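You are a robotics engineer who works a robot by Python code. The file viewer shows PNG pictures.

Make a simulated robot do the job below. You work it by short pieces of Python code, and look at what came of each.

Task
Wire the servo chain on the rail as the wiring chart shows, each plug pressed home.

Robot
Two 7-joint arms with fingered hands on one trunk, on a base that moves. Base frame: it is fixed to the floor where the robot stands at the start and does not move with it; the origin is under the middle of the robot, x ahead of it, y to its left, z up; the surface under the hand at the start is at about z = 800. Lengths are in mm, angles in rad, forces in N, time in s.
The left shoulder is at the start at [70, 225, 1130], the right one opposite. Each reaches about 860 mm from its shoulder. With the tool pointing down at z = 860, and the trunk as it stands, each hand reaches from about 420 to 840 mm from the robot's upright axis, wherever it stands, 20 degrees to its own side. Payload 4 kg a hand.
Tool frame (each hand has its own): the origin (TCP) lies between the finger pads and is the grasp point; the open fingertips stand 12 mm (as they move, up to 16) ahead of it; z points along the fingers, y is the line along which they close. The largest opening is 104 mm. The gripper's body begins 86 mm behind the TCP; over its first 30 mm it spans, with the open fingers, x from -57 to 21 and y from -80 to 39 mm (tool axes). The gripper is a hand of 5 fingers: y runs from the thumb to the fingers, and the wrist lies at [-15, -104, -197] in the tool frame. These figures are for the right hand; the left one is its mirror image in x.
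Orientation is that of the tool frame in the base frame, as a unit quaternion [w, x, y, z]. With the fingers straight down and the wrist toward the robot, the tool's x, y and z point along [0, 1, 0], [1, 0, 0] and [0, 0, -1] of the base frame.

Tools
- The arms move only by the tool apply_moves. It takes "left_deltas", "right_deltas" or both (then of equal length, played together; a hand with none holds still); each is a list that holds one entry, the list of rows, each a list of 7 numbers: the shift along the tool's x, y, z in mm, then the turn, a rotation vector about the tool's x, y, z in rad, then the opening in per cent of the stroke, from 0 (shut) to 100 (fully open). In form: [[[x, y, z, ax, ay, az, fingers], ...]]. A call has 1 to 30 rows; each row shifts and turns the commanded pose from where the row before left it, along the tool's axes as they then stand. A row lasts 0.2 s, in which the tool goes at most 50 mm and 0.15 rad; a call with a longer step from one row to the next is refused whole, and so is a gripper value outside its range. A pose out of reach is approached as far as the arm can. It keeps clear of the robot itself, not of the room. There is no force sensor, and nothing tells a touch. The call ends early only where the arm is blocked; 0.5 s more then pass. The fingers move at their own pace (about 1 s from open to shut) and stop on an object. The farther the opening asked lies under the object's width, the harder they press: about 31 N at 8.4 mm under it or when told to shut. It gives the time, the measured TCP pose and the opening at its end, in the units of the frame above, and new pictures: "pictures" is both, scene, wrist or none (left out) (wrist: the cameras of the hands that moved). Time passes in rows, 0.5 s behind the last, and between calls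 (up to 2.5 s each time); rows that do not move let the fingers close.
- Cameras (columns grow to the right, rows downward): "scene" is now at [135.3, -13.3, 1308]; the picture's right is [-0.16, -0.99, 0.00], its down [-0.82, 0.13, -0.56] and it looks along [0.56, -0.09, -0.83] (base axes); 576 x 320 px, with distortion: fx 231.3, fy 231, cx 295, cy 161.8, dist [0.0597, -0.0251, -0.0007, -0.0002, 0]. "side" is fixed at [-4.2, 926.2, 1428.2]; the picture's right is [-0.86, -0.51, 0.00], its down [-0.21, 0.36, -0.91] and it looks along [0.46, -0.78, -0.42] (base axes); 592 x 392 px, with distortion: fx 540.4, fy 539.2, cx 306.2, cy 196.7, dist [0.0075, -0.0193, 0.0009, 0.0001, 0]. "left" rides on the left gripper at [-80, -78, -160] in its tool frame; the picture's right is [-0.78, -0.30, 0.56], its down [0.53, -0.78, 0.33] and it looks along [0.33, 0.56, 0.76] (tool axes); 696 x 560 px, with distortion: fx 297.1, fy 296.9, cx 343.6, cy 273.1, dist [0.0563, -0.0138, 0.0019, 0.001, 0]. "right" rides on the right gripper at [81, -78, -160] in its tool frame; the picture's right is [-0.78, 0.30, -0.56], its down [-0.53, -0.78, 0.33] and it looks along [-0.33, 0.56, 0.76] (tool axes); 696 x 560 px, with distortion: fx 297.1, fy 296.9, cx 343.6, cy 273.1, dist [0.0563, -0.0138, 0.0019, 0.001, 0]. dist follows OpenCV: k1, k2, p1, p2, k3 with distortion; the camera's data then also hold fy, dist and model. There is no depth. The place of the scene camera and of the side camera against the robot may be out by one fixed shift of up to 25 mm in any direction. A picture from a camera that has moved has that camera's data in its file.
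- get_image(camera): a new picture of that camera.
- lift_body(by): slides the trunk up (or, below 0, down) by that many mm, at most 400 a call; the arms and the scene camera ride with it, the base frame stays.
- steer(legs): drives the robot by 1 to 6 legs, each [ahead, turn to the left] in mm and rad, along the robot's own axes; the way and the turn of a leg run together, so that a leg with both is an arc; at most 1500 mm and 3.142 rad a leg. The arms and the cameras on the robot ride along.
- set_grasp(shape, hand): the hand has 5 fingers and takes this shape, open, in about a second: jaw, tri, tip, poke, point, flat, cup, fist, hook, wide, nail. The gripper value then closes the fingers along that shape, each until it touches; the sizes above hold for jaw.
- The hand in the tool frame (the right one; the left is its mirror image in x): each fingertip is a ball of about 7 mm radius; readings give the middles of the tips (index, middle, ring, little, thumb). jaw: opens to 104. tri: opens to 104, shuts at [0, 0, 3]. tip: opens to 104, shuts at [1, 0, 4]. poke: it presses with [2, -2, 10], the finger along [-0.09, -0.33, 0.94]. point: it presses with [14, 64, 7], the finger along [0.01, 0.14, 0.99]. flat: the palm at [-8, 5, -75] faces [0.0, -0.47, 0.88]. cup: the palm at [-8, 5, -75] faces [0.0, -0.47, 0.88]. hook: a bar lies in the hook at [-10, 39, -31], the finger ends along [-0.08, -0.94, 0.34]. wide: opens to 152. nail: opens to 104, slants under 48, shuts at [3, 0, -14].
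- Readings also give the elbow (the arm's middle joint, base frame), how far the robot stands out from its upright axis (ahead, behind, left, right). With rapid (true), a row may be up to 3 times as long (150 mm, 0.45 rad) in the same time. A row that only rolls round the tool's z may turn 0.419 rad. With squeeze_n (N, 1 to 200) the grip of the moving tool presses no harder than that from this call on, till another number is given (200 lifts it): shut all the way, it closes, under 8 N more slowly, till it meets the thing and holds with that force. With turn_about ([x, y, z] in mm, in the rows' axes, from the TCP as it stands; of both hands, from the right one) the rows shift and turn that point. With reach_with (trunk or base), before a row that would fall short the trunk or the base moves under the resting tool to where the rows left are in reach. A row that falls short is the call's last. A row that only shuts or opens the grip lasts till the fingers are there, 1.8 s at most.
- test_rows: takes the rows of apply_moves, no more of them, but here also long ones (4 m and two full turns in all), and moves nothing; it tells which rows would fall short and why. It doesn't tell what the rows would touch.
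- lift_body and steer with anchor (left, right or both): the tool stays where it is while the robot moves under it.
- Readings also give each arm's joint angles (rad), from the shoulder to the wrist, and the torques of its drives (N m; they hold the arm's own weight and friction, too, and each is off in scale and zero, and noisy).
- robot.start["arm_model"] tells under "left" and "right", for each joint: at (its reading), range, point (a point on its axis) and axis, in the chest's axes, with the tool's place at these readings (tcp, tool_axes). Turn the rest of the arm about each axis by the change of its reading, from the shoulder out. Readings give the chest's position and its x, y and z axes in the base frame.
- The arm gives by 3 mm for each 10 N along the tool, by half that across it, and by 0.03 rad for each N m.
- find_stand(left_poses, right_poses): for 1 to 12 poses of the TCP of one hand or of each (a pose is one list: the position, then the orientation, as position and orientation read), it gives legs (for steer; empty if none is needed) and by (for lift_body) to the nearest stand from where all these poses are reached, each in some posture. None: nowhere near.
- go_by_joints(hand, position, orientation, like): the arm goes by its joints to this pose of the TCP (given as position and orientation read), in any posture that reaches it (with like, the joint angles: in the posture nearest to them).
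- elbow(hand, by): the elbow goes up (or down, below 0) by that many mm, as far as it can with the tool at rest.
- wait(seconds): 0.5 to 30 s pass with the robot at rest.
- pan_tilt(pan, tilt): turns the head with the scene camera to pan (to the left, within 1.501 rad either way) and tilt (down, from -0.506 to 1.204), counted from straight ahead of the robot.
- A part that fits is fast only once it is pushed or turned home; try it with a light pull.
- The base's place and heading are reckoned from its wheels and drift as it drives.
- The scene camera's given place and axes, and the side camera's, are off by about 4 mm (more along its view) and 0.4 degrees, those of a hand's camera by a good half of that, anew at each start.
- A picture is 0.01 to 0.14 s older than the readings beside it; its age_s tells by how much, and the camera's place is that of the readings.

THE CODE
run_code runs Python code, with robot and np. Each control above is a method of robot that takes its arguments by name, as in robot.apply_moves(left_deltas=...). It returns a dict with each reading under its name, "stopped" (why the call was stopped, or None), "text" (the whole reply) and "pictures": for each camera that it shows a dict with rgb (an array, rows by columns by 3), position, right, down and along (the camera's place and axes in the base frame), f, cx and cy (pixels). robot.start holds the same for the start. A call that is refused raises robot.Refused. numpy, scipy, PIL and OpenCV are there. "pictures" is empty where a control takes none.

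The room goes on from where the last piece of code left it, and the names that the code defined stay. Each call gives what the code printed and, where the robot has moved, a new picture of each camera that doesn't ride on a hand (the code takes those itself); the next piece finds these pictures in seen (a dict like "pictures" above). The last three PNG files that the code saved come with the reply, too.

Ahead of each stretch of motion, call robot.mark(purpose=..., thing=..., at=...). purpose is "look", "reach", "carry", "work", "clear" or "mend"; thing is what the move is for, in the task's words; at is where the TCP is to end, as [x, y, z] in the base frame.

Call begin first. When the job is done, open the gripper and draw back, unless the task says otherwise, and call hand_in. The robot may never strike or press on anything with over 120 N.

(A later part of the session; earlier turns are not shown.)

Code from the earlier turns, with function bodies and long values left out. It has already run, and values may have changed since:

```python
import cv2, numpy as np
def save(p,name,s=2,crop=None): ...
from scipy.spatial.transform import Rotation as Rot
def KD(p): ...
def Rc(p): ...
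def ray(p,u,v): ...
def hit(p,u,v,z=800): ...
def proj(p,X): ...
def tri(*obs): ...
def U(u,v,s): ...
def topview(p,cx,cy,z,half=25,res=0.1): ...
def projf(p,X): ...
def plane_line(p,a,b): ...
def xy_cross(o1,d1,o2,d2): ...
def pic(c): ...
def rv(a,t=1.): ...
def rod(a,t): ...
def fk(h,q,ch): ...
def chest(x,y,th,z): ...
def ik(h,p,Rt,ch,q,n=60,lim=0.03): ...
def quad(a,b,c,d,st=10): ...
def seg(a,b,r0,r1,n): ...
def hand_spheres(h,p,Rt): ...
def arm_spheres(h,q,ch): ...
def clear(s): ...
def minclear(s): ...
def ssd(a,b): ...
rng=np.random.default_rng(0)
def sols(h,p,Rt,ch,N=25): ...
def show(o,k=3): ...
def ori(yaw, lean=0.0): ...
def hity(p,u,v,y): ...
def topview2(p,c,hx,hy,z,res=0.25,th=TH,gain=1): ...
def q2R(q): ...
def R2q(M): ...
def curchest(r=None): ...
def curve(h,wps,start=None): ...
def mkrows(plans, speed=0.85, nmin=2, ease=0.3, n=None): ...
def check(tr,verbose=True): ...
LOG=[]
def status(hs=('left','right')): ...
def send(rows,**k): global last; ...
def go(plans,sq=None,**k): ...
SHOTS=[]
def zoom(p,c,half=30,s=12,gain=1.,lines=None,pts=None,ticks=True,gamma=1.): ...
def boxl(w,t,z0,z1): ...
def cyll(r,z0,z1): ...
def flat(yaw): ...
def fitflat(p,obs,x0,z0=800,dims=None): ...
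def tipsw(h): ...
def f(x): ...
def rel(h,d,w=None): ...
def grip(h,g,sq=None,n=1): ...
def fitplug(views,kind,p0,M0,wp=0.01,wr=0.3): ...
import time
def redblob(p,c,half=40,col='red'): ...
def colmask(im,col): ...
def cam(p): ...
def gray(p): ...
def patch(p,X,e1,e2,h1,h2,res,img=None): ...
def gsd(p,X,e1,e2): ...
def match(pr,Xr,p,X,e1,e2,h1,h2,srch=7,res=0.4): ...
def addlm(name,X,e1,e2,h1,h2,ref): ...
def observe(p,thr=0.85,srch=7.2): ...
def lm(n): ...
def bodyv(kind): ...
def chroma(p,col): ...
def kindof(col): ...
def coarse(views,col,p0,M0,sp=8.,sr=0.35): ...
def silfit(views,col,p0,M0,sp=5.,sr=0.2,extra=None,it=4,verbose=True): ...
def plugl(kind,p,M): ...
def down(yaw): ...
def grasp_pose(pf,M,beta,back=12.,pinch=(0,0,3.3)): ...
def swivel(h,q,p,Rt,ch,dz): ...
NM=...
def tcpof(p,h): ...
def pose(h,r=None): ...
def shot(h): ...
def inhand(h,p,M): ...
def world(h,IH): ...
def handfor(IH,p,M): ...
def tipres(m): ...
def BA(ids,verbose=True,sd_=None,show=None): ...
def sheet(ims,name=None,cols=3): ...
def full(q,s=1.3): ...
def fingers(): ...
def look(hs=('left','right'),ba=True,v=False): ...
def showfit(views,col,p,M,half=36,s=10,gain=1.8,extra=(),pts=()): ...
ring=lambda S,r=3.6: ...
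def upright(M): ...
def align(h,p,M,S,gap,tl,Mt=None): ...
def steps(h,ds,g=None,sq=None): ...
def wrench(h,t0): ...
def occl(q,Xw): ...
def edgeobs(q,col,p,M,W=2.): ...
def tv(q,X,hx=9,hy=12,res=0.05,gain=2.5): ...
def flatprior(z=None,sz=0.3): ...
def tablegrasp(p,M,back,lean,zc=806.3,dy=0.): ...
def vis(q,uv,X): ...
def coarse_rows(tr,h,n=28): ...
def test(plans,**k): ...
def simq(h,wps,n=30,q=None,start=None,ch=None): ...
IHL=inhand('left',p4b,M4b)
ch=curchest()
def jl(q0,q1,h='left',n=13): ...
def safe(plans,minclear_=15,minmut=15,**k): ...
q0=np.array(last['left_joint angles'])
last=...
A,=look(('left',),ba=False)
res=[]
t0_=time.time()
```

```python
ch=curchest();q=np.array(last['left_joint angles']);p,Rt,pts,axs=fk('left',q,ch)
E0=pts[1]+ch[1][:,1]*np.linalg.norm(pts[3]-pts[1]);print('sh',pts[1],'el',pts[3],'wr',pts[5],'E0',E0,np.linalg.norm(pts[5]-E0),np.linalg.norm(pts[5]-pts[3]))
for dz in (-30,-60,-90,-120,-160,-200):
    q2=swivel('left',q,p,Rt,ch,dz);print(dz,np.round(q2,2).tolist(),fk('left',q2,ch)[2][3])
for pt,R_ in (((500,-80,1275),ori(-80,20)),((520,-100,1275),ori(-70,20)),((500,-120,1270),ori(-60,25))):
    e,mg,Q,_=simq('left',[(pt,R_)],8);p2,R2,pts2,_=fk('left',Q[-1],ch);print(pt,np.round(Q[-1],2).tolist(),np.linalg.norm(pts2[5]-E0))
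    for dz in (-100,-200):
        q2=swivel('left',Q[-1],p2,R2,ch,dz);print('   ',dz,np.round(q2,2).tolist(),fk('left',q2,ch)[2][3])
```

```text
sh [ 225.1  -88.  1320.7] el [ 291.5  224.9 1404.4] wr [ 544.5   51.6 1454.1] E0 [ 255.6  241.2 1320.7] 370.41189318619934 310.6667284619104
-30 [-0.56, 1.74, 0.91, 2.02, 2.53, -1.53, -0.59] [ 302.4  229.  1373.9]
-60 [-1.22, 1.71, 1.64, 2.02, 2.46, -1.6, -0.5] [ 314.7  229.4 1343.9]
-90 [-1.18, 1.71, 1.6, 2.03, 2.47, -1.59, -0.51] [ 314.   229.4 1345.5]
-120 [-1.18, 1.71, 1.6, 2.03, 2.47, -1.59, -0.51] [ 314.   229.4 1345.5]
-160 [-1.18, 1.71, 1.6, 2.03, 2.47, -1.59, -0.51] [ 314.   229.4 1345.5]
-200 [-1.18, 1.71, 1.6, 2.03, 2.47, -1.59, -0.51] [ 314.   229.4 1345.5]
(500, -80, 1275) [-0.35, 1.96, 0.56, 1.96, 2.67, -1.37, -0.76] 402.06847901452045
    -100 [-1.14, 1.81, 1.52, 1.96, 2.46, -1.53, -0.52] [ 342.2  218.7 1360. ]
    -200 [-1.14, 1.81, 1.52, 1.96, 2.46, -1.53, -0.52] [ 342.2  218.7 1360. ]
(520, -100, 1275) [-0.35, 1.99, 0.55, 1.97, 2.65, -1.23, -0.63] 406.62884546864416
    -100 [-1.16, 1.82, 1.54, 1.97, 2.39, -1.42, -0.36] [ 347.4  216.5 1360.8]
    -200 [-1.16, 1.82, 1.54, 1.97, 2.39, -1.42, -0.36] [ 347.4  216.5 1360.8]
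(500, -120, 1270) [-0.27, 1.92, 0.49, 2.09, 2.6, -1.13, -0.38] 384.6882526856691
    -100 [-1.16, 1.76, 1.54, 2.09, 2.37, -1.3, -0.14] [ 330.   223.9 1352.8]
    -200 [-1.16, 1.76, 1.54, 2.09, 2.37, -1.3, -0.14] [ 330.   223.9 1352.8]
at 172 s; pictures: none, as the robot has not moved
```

```python
res=[];t0_=time.time()
while time.time()-t0_<60:
    w=[((rng.uniform(380,520),rng.uniform(-70,90),rng.uniform(1235,1285)),ori(rng.uniform(-90,-20),rng.uniform(5,70)))]
    e,mg,Q,L_=simq('left',w,10)
    if e<2e-3 and Q[-1][1]<1.56:res.append((mg,L_,w,Q[-1]))
print(len(res));res.sort(key=lambda r:r[1]+r[3][1]*8)
for r in res[:8]:
    p2,R2,pts2,_=fk('left',r[3],ch);print(round(r[0],2),round(r[1],1),np.round(r[2][0][0]),np.degrees(Rot.from_matrix(R2@ori(0,0).T).as_euler('ZXY')),np.round(r[3],2).tolist(),pts2[3])
    for dz in (0,-70):
        q2=swivel('left',r[3],p2,R2,ch,dz) if dz else r[3]
        e,mg,Q,L_=simq('left',[((540,-200,1270),ori(-70,20)),((575,-545,1290),ori(-88,-10))],24,q=q2,start=(p2,R2));print('     ',dz,np.round(q2,2).tolist(),round(e,3),round(mg,2),np.round(Q[-1],2).tolist())
```

```text
1499
0.0 2.4 [ 381.    8. 1237.] [-65.5 -13.9   1.1] [-0.14, 1.05, 1.0, 2.3, 2.3, -2.01, -0.17] [ 242.5  206.2 1170.9]
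      0 [-0.14, 1.05, 1.0, 2.3, 2.3, -2.01, -0.17] 0.051 0.0 [-1.15, 2.57, 1.53, 1.83, 2.13, -0.98, -0.11]
      -70 [-0.18, 1.06, 1.03, 2.3, 2.3, -1.99, -0.19] 0.051 0.0 [-1.15, 2.57, 1.53, 1.83, 2.13, -0.98, -0.11]
0.0 2.2 [ 391.   10. 1241.] [-66.5 -13.1   1.1] [-0.09, 1.07, 0.95, 2.27, 2.28, -2.01, -0.19] [ 251.4  208.3 1176.3]
      0 [-0.09, 1.07, 0.95, 2.27, 2.28, -2.01, -0.19] 0.056 0.0 [-1.15, 2.57, 1.53, 1.84, 2.13, -0.97, -0.1]
      -70 [-0.13, 1.09, 0.97, 2.27, 2.28, -1.99, -0.21] 0.056 0.0 [-1.15, 2.57, 1.53, 1.84, 2.13, -0.97, -0.1]
0.04 2.0 [ 390.   -6. 1248.] [-71.5  -8.    0.6] [-0.01, 1.11, 0.9, 2.33, 2.3, -1.96, -0.22] [ 263.2  211.7 1186.3]
      0 [-0.01, 1.11, 0.9, 2.33, 2.3, -1.96, -0.22] 0.061 0.0 [-1.15, 2.57, 1.52, 1.84, 2.13, -0.96, -0.1]
      -70 [0.01, 1.1, 0.89, 2.33, 2.3, -1.98, -0.21] 0.061 0.0 [-1.15, 2.57, 1.52, 1.84, 2.13, -0.96, -0.1]
0.16 1.9 [ 389.  -33. 1239.] [-71.  -14.6   1.2] [-0.06, 1.15, 0.8, 2.35, 2.31, -1.85, -0.18] [ 260.1  217.6 1199.6]
      0 [-0.06, 1.15, 0.8, 2.35, 2.31, -1.85, -0.18] 0.067 0.0 [-1.15, 2.57, 1.53, 1.84, 2.11, -0.96, -0.09]
      -70 [0.18, 1.03, 0.67, 2.35, 2.29, -1.98, -0.05] 0.0 0.03 [1.57, -0.11, -1.03, 1.41, 1.35, -1.45, -0.11]
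0.0 2.4 [ 384.   15. 1247.] [-71.6  -7.9   0.6] [-0.13, 1.1, 1.03, 2.29, 2.32, -2.01, -0.29] [ 244.9  212.8 1185. ]
      0 [-0.13, 1.1, 1.03, 2.29, 2.32, -2.01, -0.29] 0.05 0.0 [-1.15, 2.57, 1.52, 1.83, 2.13, -0.97, -0.1]
      -70 [-0.19, 1.11, 1.06, 2.29, 2.32, -1.99, -0.31] 0.05 0.0 [-1.15, 2.57, 1.52, 1.83, 2.13, -0.97, -0.1]
0.06 2.0 [ 390.  -48. 1236.] [-72.4  -5.2   0.4] [-0.02, 1.15, 0.83, 2.46, 2.26, -1.8, -0.2] [ 264.3  216.4 1197.9]
      0 [-0.02, 1.15, 0.83, 2.46, 2.26, -1.8, -0.2] 0.07 0.0 [-1.15, 2.57, 1.53, 1.84, 2.13, -0.96, -0.1]
      -70 [0.28, 0.99, 0.66, 2.46, 2.24, -1.98, -0.05] 0.0 0.03 [1.55, -0.12, -1.01, 1.41, 1.33, -1.47, -0.12]
0.04 2.1 [ 420.   16. 1248.] [-63.7 -12.9   1.1] [-0.04, 1.13, 0.86, 2.19, 2.22, -1.96, -0.21] [ 260.6  215.2 1193.7]
      0 [-0.04, 1.13, 0.86, 2.19, 2.22, -1.96, -0.21] 0.073 0.0 [-1.15, 2.57, 1.52, 1.84, 2.13, -0.95, -0.11]
      -70 [0.01, 1.11, 0.83, 2.19, 2.21, -1.99, -0.19] 0.073 0.0 [-1.15, 2.57, 1.52, 1.84, 2.13, -0.95, -0.11]
0.07 1.9 [ 392.  -10. 1248.] [-79.3  -7.9   0.6] [-0.02, 1.16, 0.83, 2.3, 2.34, -1.94, -0.34] [ 265.   217.7 1201.3]
      0 [-0.02, 1.16, 0.83, 2.3, 2.34, -1.94, -0.34] 0.062 0.0 [-1.15, 2.57, 1.52, 1.84, 2.12, -0.96, -0.08]
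      -70 [0.09, 1.11, 0.77, 2.3, 2.33, -1.99, -0.29] 0.062 0.0 [-1.15, 2.57, 1.52, 1.84, 2.12, -0.96, -0.08]
at 172 s; pictures: none, as the robot has not moved
```

```python
def mk(x):return [((x[0],x[1],x[2]),ori(x[3],x[4])),((x[5],x[6],x[7]),ori(x[8],x[9])),((575,-545,1290),ori(-88,-10))]
def score(x):
    e,mg,Q,L_=simq('left',mk(x),28)
    if e>2e-3:return 100+e*10
    k=int(np.argmax(Q[:,1]<1.4));k2=k+int(np.argmin(Q[k:k+6,1]));j2=Q[k2:,1].max()
    return -min(mg,0.2)*40+L_*0.3+max(j2-1.3,0)*30+np.abs(np.diff(Q,axis=0)).max()*3+max(0,1240-min(x[2],x[7]))*0.3
lo=np.array([390,-100,1240,-95,0,430,-330,1240,-100,-10.]);hi=np.array([480,40,1285,-30,60,580,-100,1290,-20,60.])
best=[];t0_=time.time()
while time.time()-t0_<50:
    x=rng.uniform(lo,hi);best.append((score(x),x))
best.sort(key=lambda b:b[0]);print([round(b[0],1) for b in best[:8]],sum(b[0]<100 for b in best),len(best))
bs,bx=best[0];t0_=time.time()
while time.time()-t0_<40:
    x=np.clip(bx+rng.normal(0,1,10)*(hi-lo)*0.12,lo,hi);s_=score(x)
    if s_<bs:bs,bx=s_,x
e,mg,Q,L_=simq('left',mk(bx),28);print(bs,bx,mg,L_);print(np.round(Q[::2],2).tolist())
rows,tr=mkrows({'left':mk(bx)},speed=0.9,n=26);check(tr);print(len(rows['left']),robot.test_rows(left_deltas=[rows['left'][:30]])['text'][:200])
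```

```text
[np.float64(-0.5), np.float64(0.8), np.float64(1.7), np.float64(4.7), np.float64(6.4), np.float64(6.6), np.float64(7.4), np.float64(7.7)] 11 674
-1.3885075707429313 [ 406.6  -46.5 1240.   -43.    56.8  562.4 -330.  1251.5  -83.8   24.3] 0.26834000000000024 16.869384542700896
[[-0.23, 1.82, 0.52, 2.02, 2.59, -1.47, -0.68], [-0.09, 1.55, 0.47, 2.1, 2.51, -1.56, -0.39], [-0.11, 1.27, 0.59, 2.14, 2.43, -1.67, -0.08], [-0.22, 1.11, 0.72, 2.16, 2.4, -1.7, 0.11], [-0.29, 1.02, 0.79, 2.17, 2.39, -1.7, 0.23], [-0.31, 1.01, 0.79, 2.16, 2.39, -1.69, 0.26], [-0.21, 1.14, 0.58, 2.15, 2.41, -1.58, 0.18], [0.47, 1.24, -0.18, 2.09, 2.39, -1.45, 0.09], [0.91, 0.88, -0.51, 1.96, 2.16, -1.58, 0.16], [1.13, 0.59, -0.68, 1.78, 1.99, -1.66, 0.08], [1.26, 0.39, -0.79, 1.66, 1.85, -1.68, -0.03], [1.35, 0.24, -0.86, 1.61, 1.71, -1.63, -0.08], [1.44, 0.11, -0.93, 1.55, 1.56, -1.56, -0.09], [1.53, -0.03, -1.0, 1.47, 1.42, -1.48, -0.1]]
rows 32 ikerr 0.0002 mutual 79
  left clear (148, 'wallB', 22) low 1111 q [1.58, -0.1, -1.05, 1.41, 1.37, -1.43, -0.11] elbow [ 545.3 -169.1 1335.1]
32 every row is in reach
left fingertips at the last pose, as now bent (base frame): [[576.0, -538.0, 1284.0], [577.0, -525.0, 1348.0], [593.0, -524.0, 1356.0], [605.0, -522.0, 1363.0], [578.0, -515.0, 1
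at 175 s; pictures: scene, side
```

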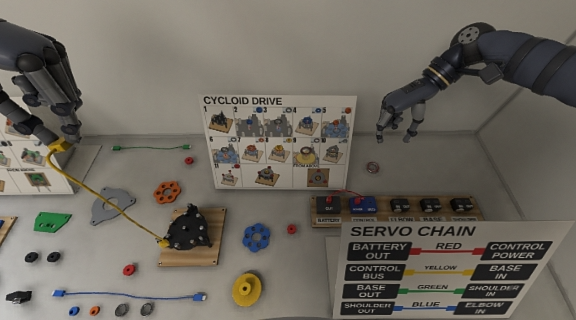

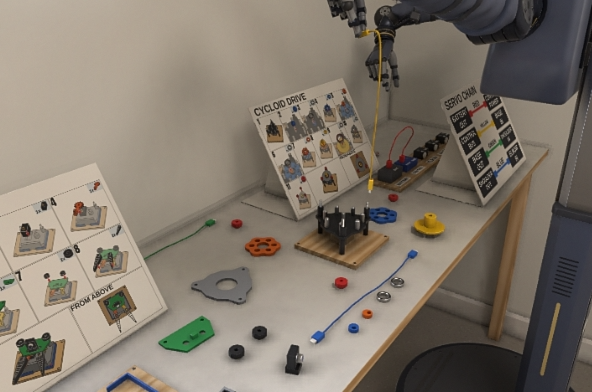

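```python
w=mk(bx);w[1]=((562,-330,1272),w[1][1]);w[2]=((575,-555,1305),ori(-88,-10))
e,mg,Q,L_=simq('left',w,30);print(e,mg,np.round(Q[-1],2))
if e<2e-3:
    print(safe({'left':w},speed=1.0,n=29))
    last=robot.wait(seconds=4)
    A,B=look();sheet([full(A),full(B)])
```

```text
0.0001551166430835755 0.2480422165456587 [ 1.6 -0.1 -1.   1.4  1.4 -1.5 -0.1]
rows 30 ikerr 0.0002 mutual 80
  left clear (149, 'wallB', 20) low 1111 q [1.63, -0.14, -1.04, 1.35, 1.39, -1.44, -0.12] elbow [ 541.4 -180.1 1348.7]
left err [1.2 0.7 1.7] [-0.02, 0.02, 0.23]
left [576.7, -553.3, 1307.3] open 0.1 q [1.815, -0.052, -1.29, 1.346, 1.646, -1.222, -0.112] elb [536.2, -154.9, 1404.9]
True
at 190 s; pictures: scene, side, v34.png
```

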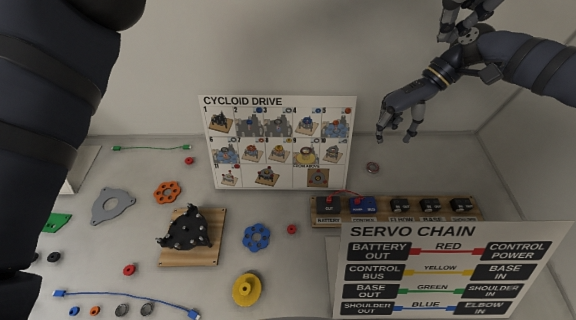

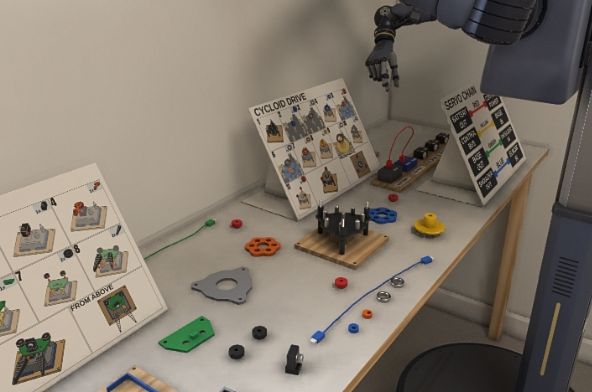

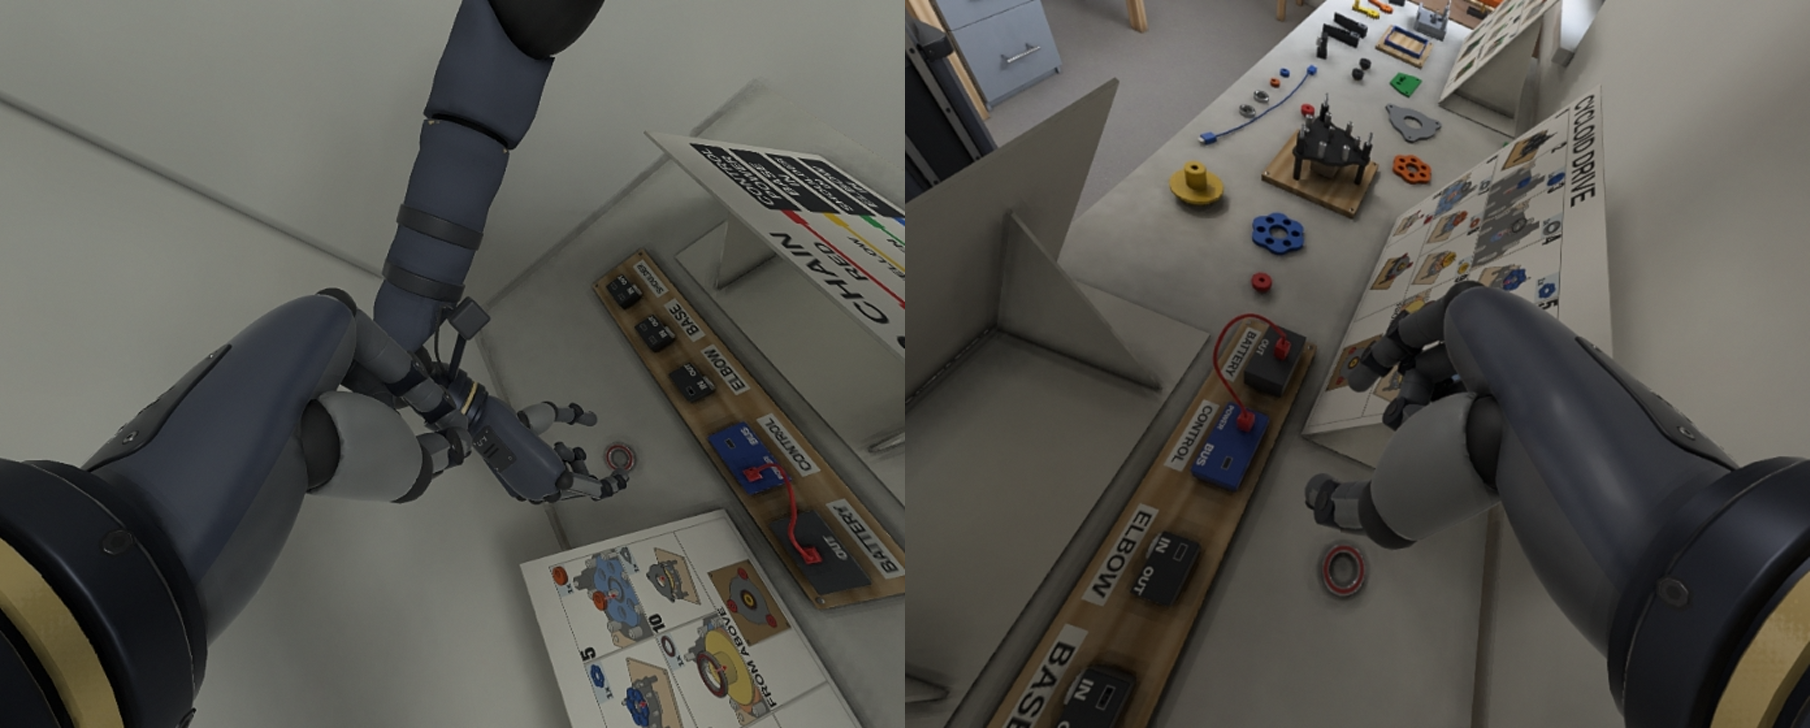

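```python
for r in LOG[-2:]:print(r['clock'],r['left_opening'],r['left_position'])
robot.mark(purpose='mend',thing='find the dropped yellow cable',at=[577,-553,1307])
r=robot.pan_tilt(pan=0.6,tilt=1.2);last=r;sc=r['pictures']['scene'];sd=pic('side')
sheet([full(sc,3)]);sheet([full(sd,3)]);sheet([zoom(B,(100,100),100,6,1.5)])
```

```text
168.4 8.7 [472.5, -59.0, 1273.6]
185.7 0.1 [576.7, -553.3, 1307.3]
at 192 s; pictures: scene, side, v35.png, v36.png, v37.png
```

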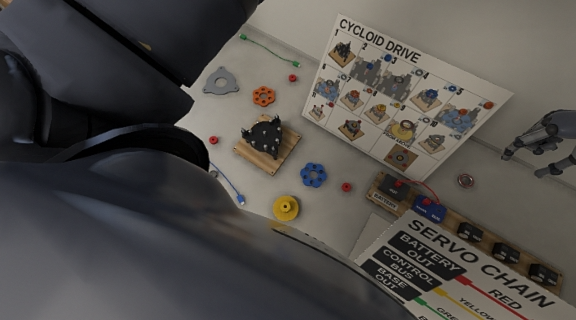

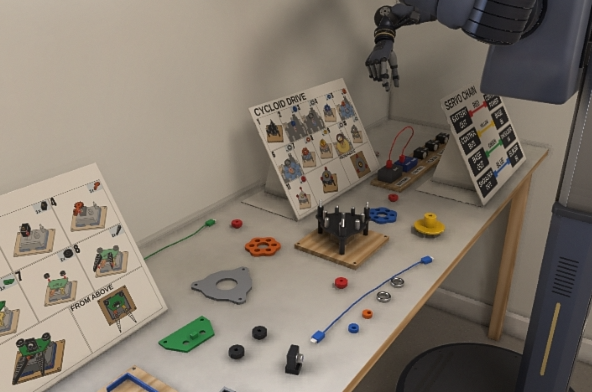

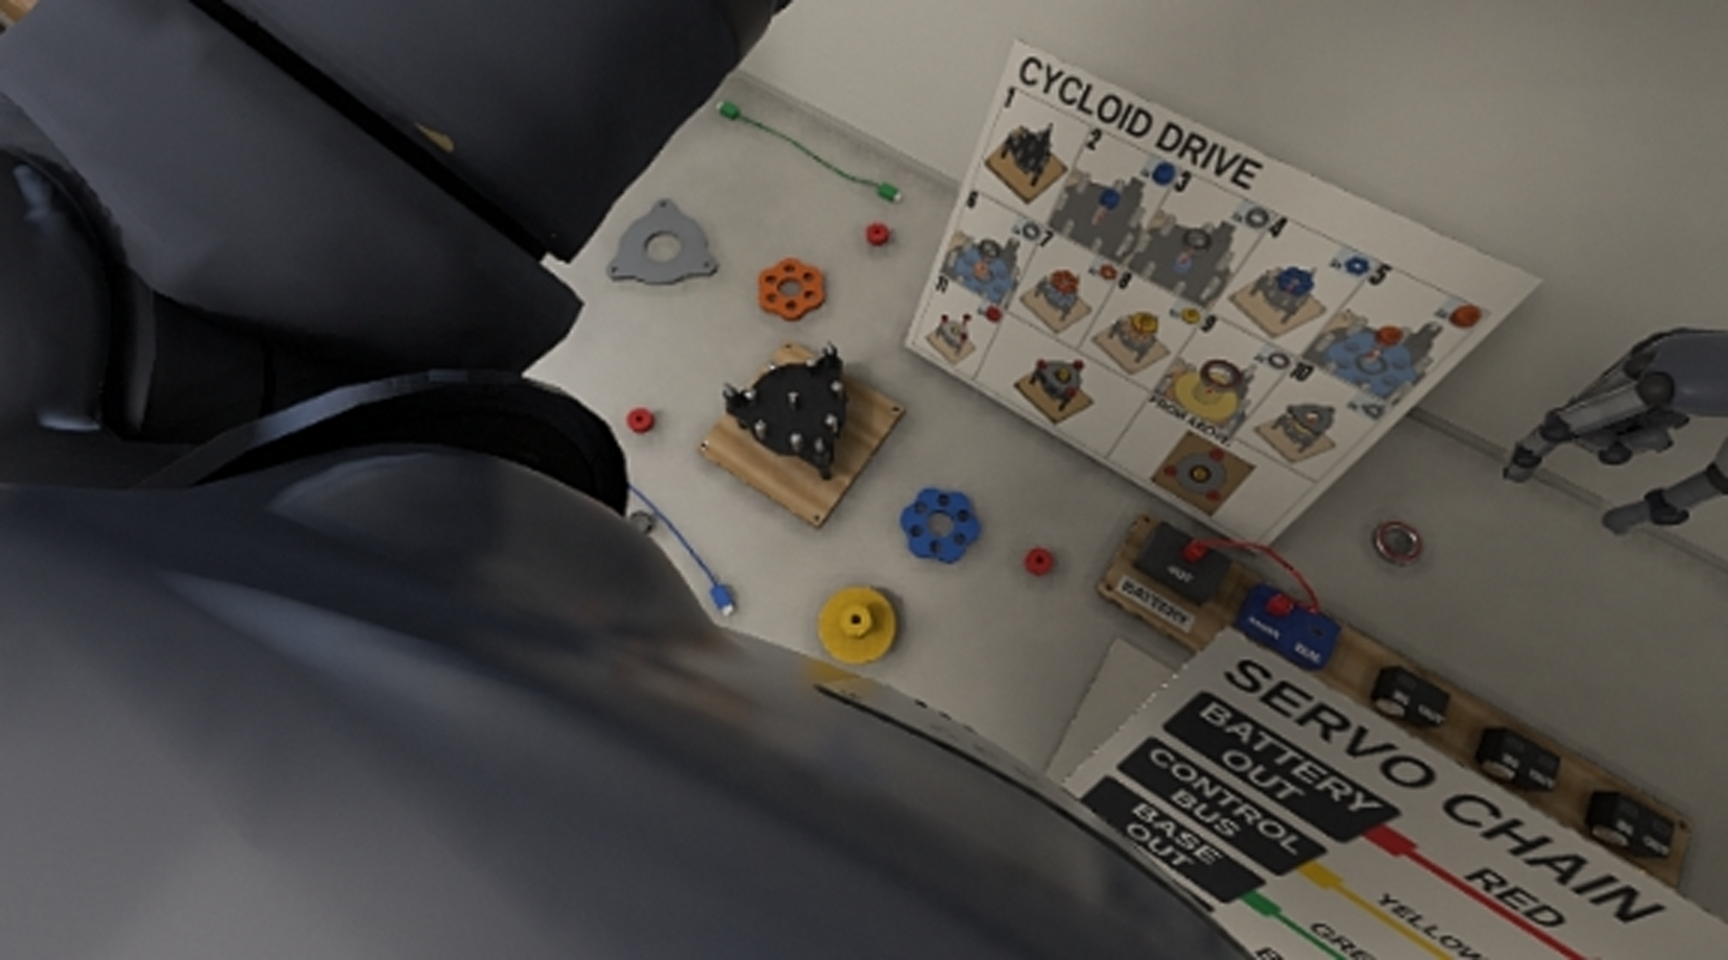

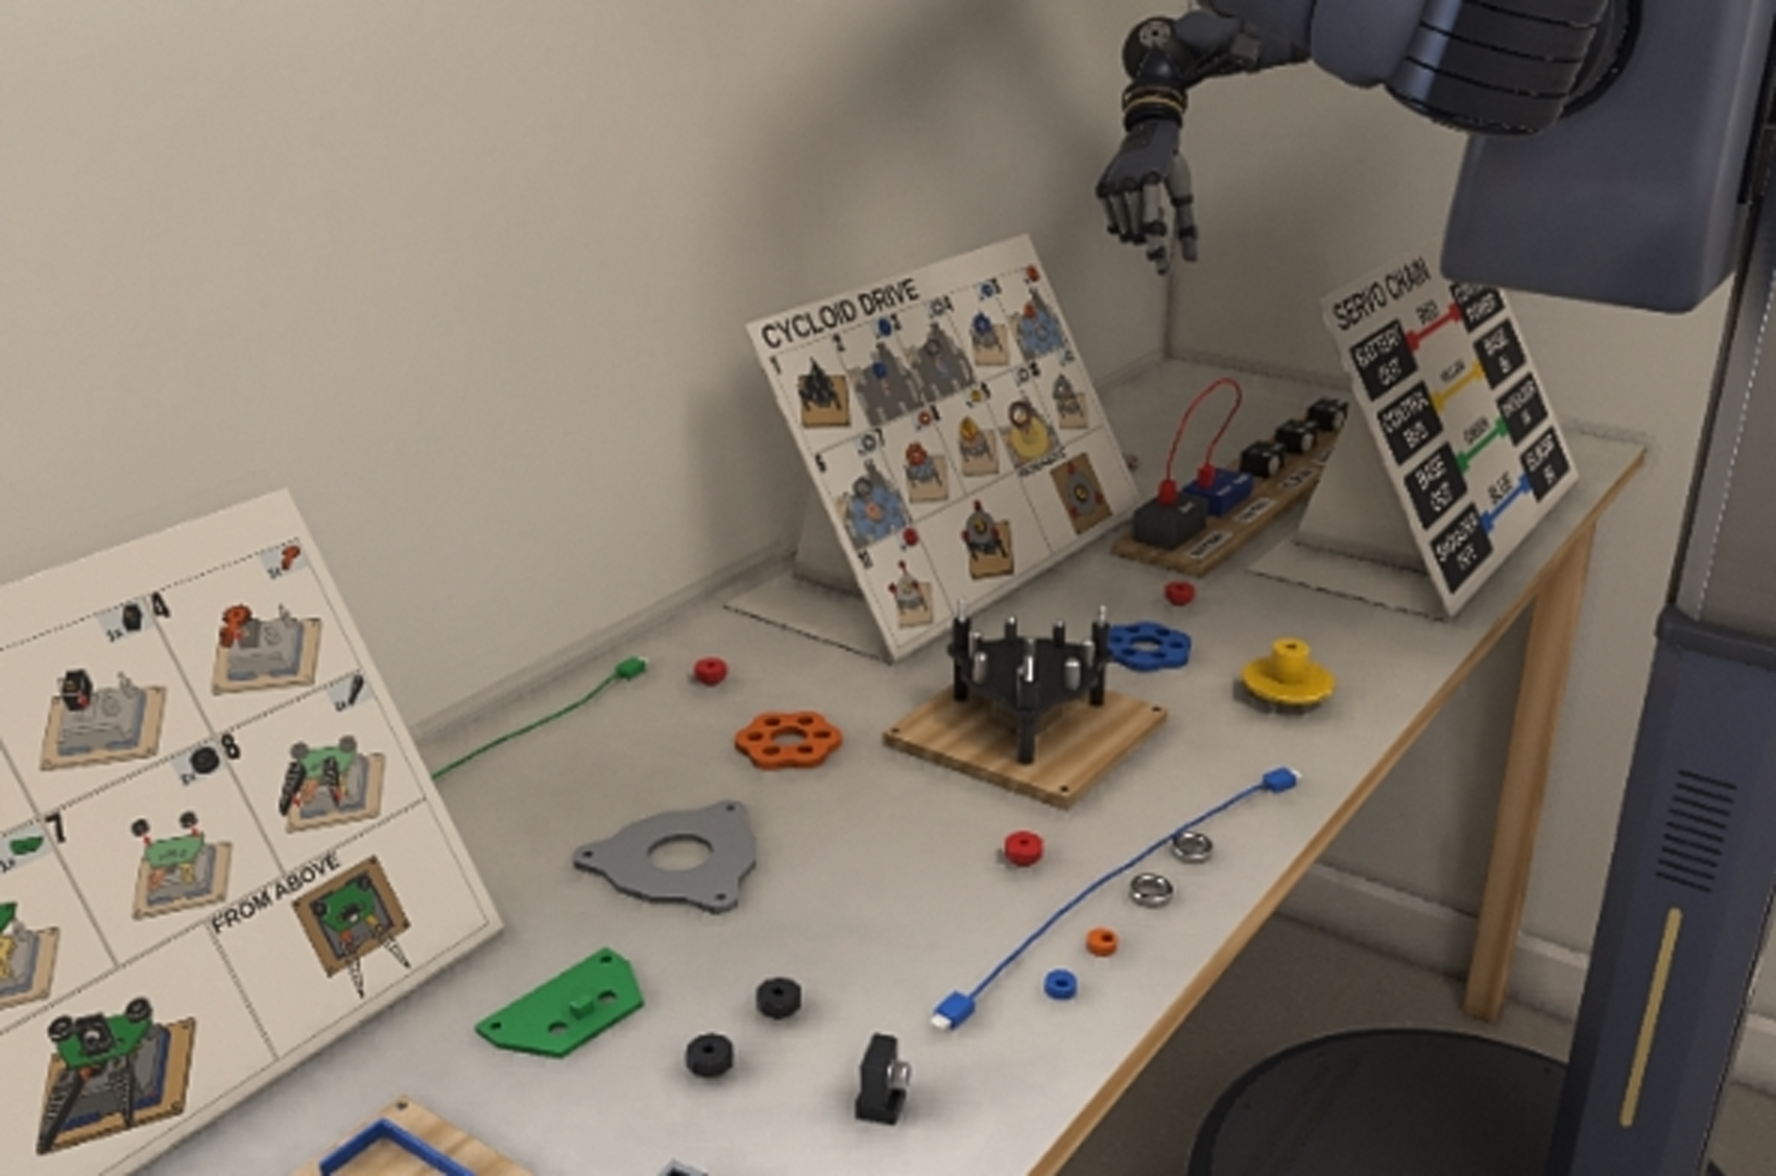

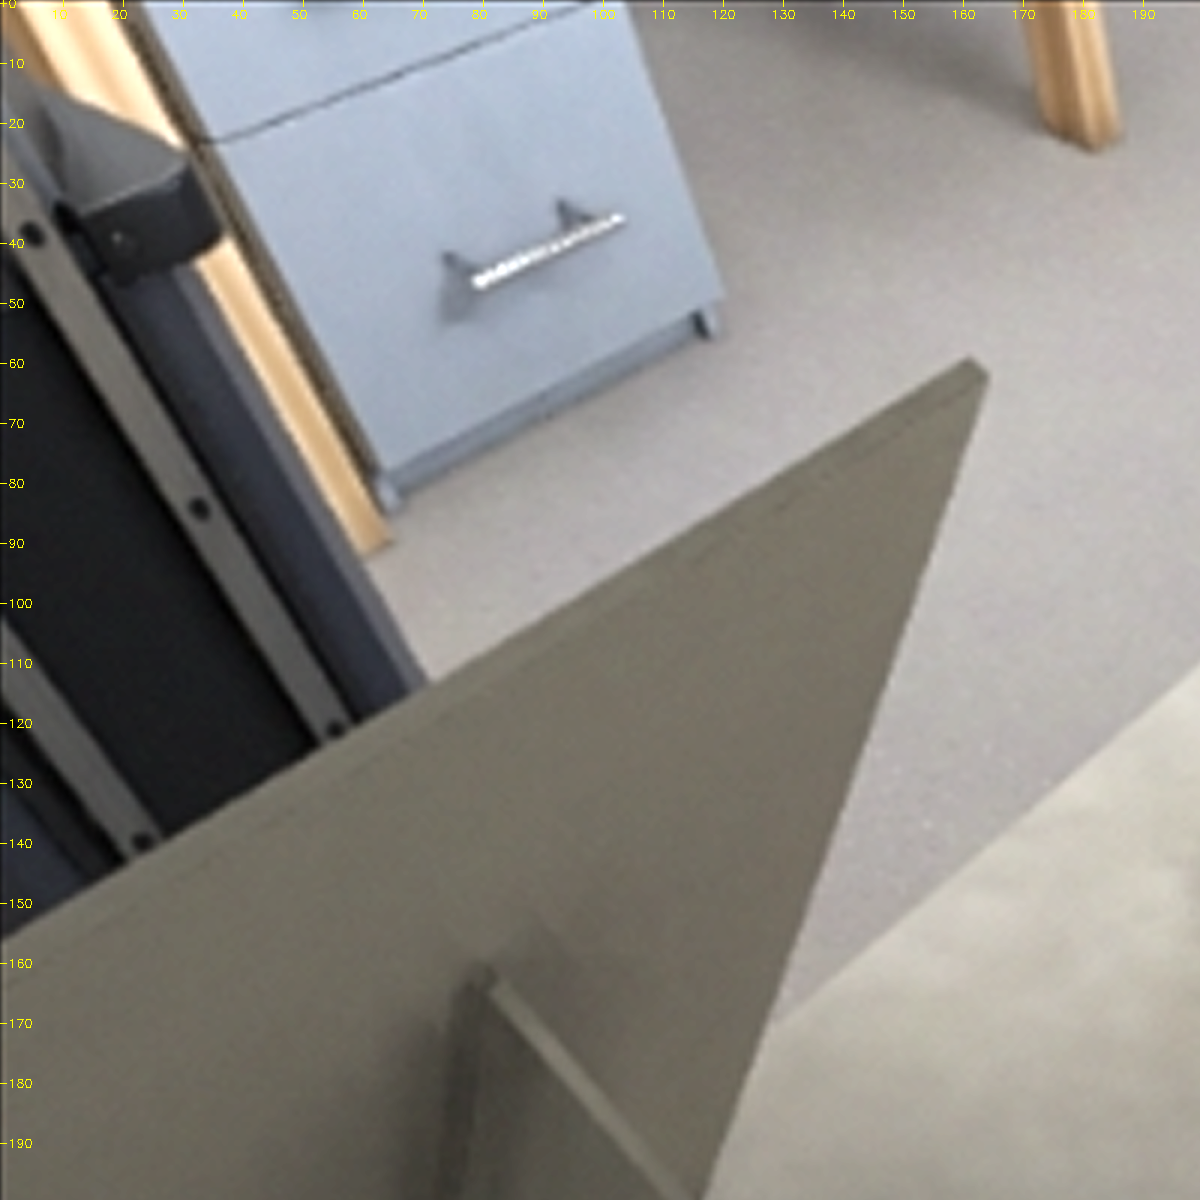

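```python
HM={}
def handmask(h):
    m=np.zeros((560,696),np.uint8);poly=np.array([[0,350],[60,350],[240,222],[275,220],[352,295],[378,365],[372,400],[310,420],[240,410],[160,500],[150,560],[0,560]])
    if h=='right':poly[:,0]=695-poly[:,0]
    cv2.fillPoly(m,[poly.astype(np.int32)],1);return m
HM={h:handmask(h) for h in ('left','right')}
def vcam(h,p,Rt):
    q={k:SHOTS[0][k] for k in ('f','fy','cx','cy','dist')};q['position']=np.array(p)+Rt@NM[h][0];q['right'],q['down'],q['along']=(Rt@NM[h][1]).T;return q
def visible(h,q,X):
    X=np.atleast_2d(X);d=X-q['position'];fr=d@q['along']>0.55*np.linalg.norm(d,axis=1);uv=projf(q,X);ok=fr&(uv[:,0]>8)&(uv[:,0]<688)&(uv[:,1]>8)&(uv[:,1]<552)
    ok[ok]&=HM[h][uv[ok,1].astype(int),uv[ok,0].astype(int)]==0;return ok
G=np.array([(x,y,0) for x in range(-200,400,50) for y in range(-100,350,50)],float)
def floorscore(q):
    s=(803-q['position'][2])/(0-q['position'][2]);at=q['position']+(G-q['position'])*s
    free=at[:,0]<243+0.08*at[:,1];return (visible('left',q,G)&free).mean()
res=[];t0_=time.time()
while time.time()-t0_<45:
    pt=(rng.uniform(200,400),rng.uniform(-80,200),rng.uniform(880,1100));a_=(rng.uniform(-110,10),rng.uniform(-30,50));Rt=ori(*a_);s=floorscore(vcam('left',pt,Rt))
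    if s<0.7:continue
    w=[((540,-250,1130),ori(-65,15)),(((pt[0]+560)/2+30,pt[1]-rng.uniform(0,80),(pt[2]+1050)/2),ori((a_[0]-50)/2,(a_[1]+20)/2)),(pt,Rt)]
    e,mg,Q,L_=simq('left',w,26)
    if e<2e-3:res.append((s,mg,Q[:,1].max(),L_,w,Q[-1],a_))
print(len(res));res.sort(key=lambda r:-r[0]*3-min(r[1],.2)*5+max(r[2]-1.3,0)*6+r[3]*0.03)
for r in res[:6]:print(np.round(r[:4],2).tolist(),np.round(r[4][-1][0]),np.round(r[6]),np.round(r[5],2).tolist())
```

```text
413
[0.72, 0.35, 1.63, 16.97] [244.   4. 908.] [-95.  29.] [0.65, 1.63, -1.73, 2.16, 1.94, -0.87, -1.43]
[0.7, 0.35, 1.65, 17.64] [253.  30. 900.] [-92.  29.] [0.66, 1.64, -1.75, 2.06, 2.05, -0.89, -1.54]
[0.88, 0.08, 1.65, 16.08] [231. -42. 925.] [-110.   14.] [0.63, 1.65, -1.76, 2.43, 1.52, -0.74, -1.35]
[1.0, 0.34, 1.8, 18.52] [215.  92. 888.] [-109.   14.] [0.66, 1.8, -1.9, 2.06, 1.99, -0.77, -2.09]
[0.71, 0.1, 1.59, 15.66] [245. -62. 949.] [-101.   25.] [0.7, 1.59, -1.68, 2.41, 1.69, -0.87, -1.1]
[0.81, 0.3, 1.7, 19.09] [260. 123. 884.] [-71.  31.] [0.7, 1.7, -1.91, 1.68, 2.57, -0.97, -1.92]
at 192 s; pictures: none, as the robot has not moved
```

```python
import inspect
from PIL import Image
P={c:pic(c) for c in ['scene','side','left','right']}
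for c in P:
    print(c,P[c]['position'],P[c]['along'], P[c]['rgb'].shape)
Image.fromarray(P['side']['rgb']).resize((1776,1176),Image.LANCZOS).save('side.png')
Image.fromarray(P['scene']['rgb']).resize((1728,960),Image.LANCZOS).save('scene.png')
Image.fromarray(np.hstack([P['left']['rgb'],P['right']['rgb']])).save('hands.png')
```

```text
scene [ 240.9 -279.5 1481.9] [ 0.3  0.2 -0.9] (320, 576, 3)
side [  -4.2  926.2 1428.2] [ 0.5 -0.8 -0.4] (392, 592, 3)
left [ 472.9 -472.  1450. ] [ 0.4 -0.6 -0.7] (560, 696, 3)
right [ 575.9 -657.2 1221.8] [ 0.1  0.6 -0.8] (560, 696, 3)
at 192 s; pictures: side.png, scene.png, hands.png
```

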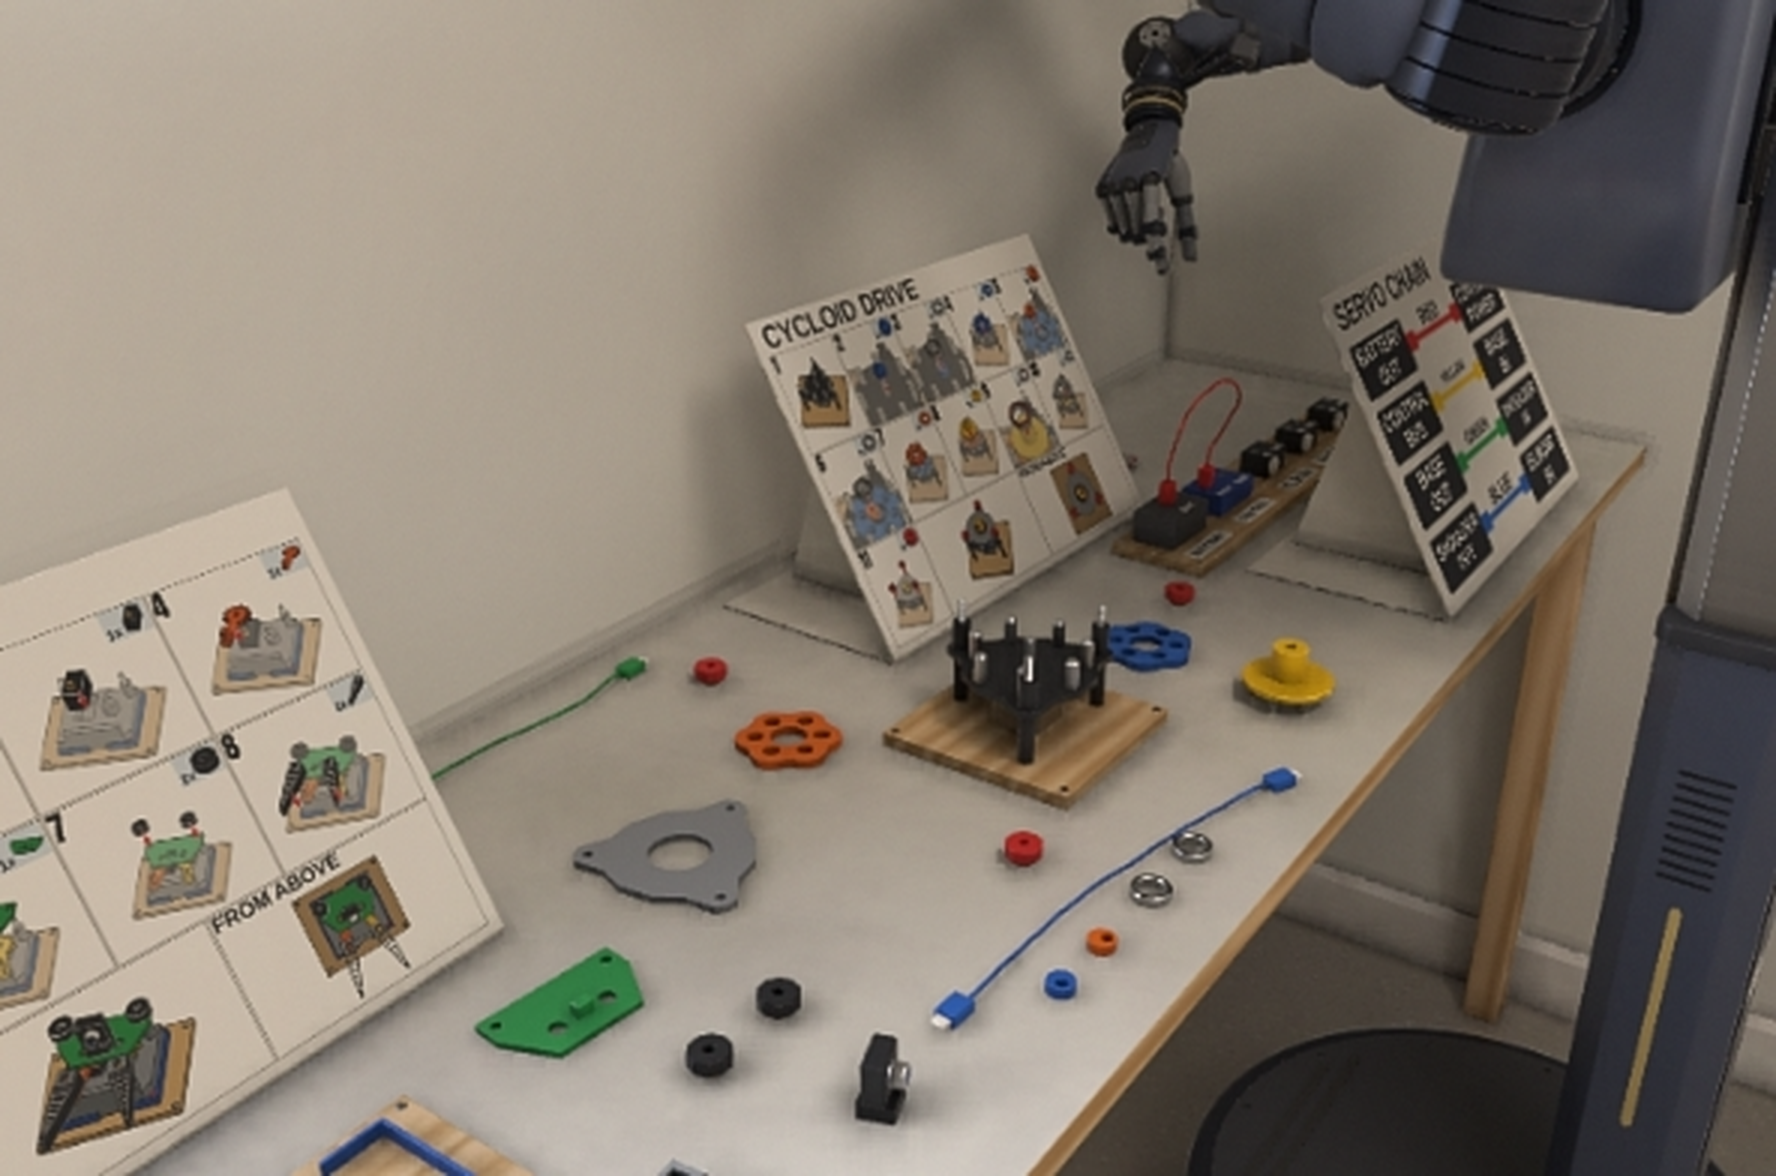

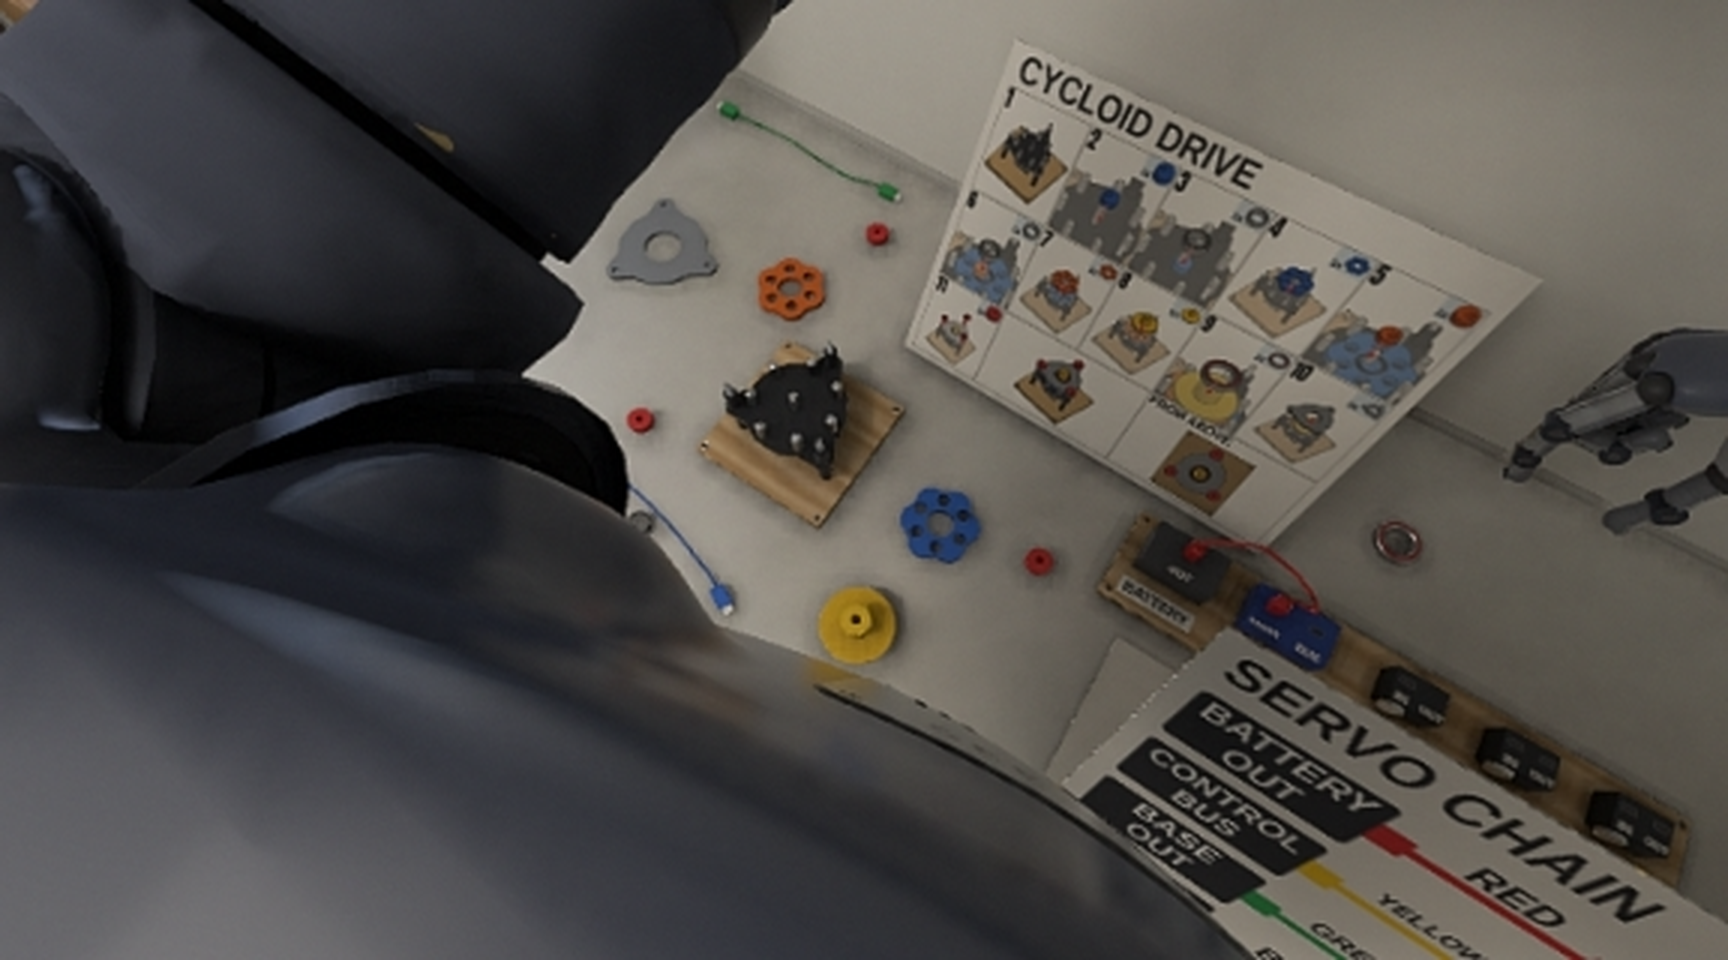

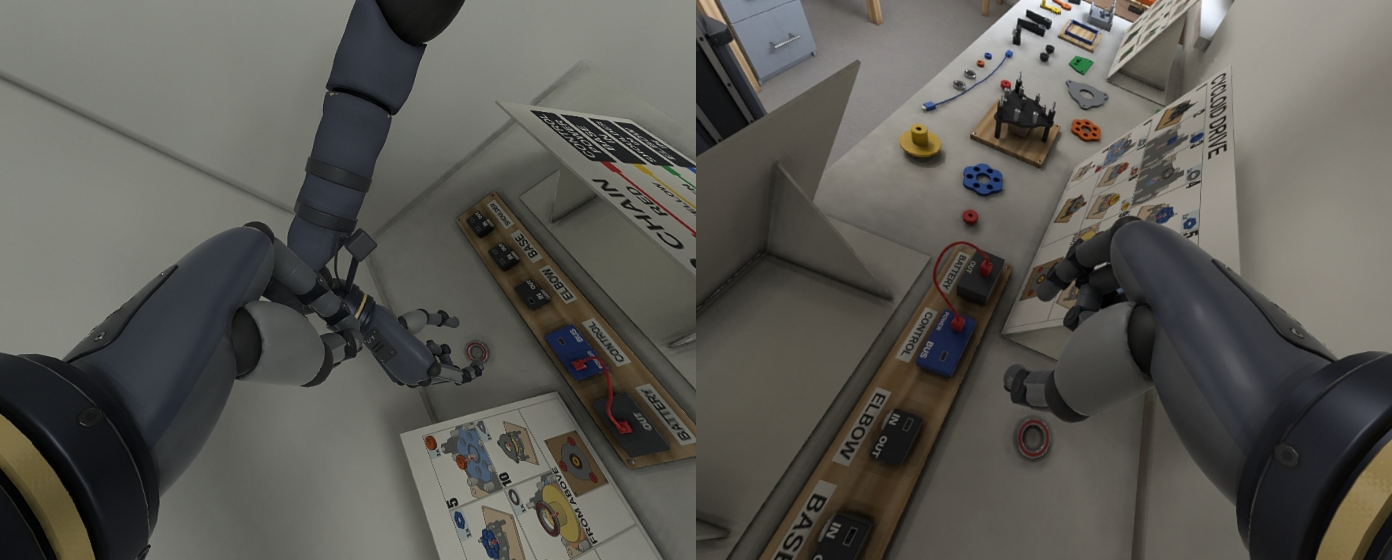

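```python
import dis
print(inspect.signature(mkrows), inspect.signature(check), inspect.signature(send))
for i in (3,8,2):
    W=res[i][4]
    print([ (np.round(w[0]), np.round(w[1][:,2],2), np.round(w[1][:,1],2)) for w in W])
    e,mg,Q,L_=simq('left',W)
    print(e,mg,L_); print(np.round(Q[::5],2), np.round(Q[-1],2))
    test({'left':W})
```

```text
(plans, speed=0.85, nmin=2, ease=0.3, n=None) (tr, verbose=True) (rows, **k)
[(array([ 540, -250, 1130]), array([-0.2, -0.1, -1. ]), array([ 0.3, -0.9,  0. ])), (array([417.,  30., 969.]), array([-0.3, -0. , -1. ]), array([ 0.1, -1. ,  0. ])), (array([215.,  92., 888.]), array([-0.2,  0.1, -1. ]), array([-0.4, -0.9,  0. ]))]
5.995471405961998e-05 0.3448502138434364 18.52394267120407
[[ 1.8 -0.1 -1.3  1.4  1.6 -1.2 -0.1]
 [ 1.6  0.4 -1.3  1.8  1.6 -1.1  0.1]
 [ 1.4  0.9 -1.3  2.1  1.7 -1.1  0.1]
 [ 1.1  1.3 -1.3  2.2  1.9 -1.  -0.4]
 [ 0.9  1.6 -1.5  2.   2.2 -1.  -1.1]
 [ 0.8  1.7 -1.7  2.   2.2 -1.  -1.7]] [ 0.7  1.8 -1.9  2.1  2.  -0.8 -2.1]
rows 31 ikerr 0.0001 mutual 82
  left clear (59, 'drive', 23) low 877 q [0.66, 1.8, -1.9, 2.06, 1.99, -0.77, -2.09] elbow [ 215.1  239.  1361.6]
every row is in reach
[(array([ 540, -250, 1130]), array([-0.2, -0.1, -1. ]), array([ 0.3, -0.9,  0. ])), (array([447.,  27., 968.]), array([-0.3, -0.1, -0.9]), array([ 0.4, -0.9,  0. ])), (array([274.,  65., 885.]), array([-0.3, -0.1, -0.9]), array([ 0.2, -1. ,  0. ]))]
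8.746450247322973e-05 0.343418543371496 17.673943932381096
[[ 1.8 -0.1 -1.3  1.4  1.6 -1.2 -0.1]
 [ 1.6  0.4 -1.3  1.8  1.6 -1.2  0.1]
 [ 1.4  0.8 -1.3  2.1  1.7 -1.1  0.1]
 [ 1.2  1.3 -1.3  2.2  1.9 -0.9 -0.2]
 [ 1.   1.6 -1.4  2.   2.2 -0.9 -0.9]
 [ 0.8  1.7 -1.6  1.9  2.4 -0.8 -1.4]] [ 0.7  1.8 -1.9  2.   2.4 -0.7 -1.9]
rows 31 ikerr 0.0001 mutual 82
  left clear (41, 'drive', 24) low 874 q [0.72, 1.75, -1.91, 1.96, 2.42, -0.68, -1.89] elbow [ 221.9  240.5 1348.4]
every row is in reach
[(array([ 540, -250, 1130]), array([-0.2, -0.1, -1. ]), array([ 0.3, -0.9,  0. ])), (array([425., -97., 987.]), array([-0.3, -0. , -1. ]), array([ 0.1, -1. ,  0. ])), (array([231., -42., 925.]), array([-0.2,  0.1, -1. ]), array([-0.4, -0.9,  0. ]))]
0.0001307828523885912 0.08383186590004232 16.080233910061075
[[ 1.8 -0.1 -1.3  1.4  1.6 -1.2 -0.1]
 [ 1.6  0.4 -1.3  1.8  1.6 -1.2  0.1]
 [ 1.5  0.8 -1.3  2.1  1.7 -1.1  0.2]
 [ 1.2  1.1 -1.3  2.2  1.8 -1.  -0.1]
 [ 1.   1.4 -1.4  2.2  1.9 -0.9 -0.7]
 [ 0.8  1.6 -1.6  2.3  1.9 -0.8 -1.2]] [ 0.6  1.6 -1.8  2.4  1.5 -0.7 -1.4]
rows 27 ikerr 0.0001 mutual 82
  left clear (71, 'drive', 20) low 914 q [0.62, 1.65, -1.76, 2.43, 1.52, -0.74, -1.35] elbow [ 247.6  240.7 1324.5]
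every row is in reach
at 192 s; pictures: scene, side
```

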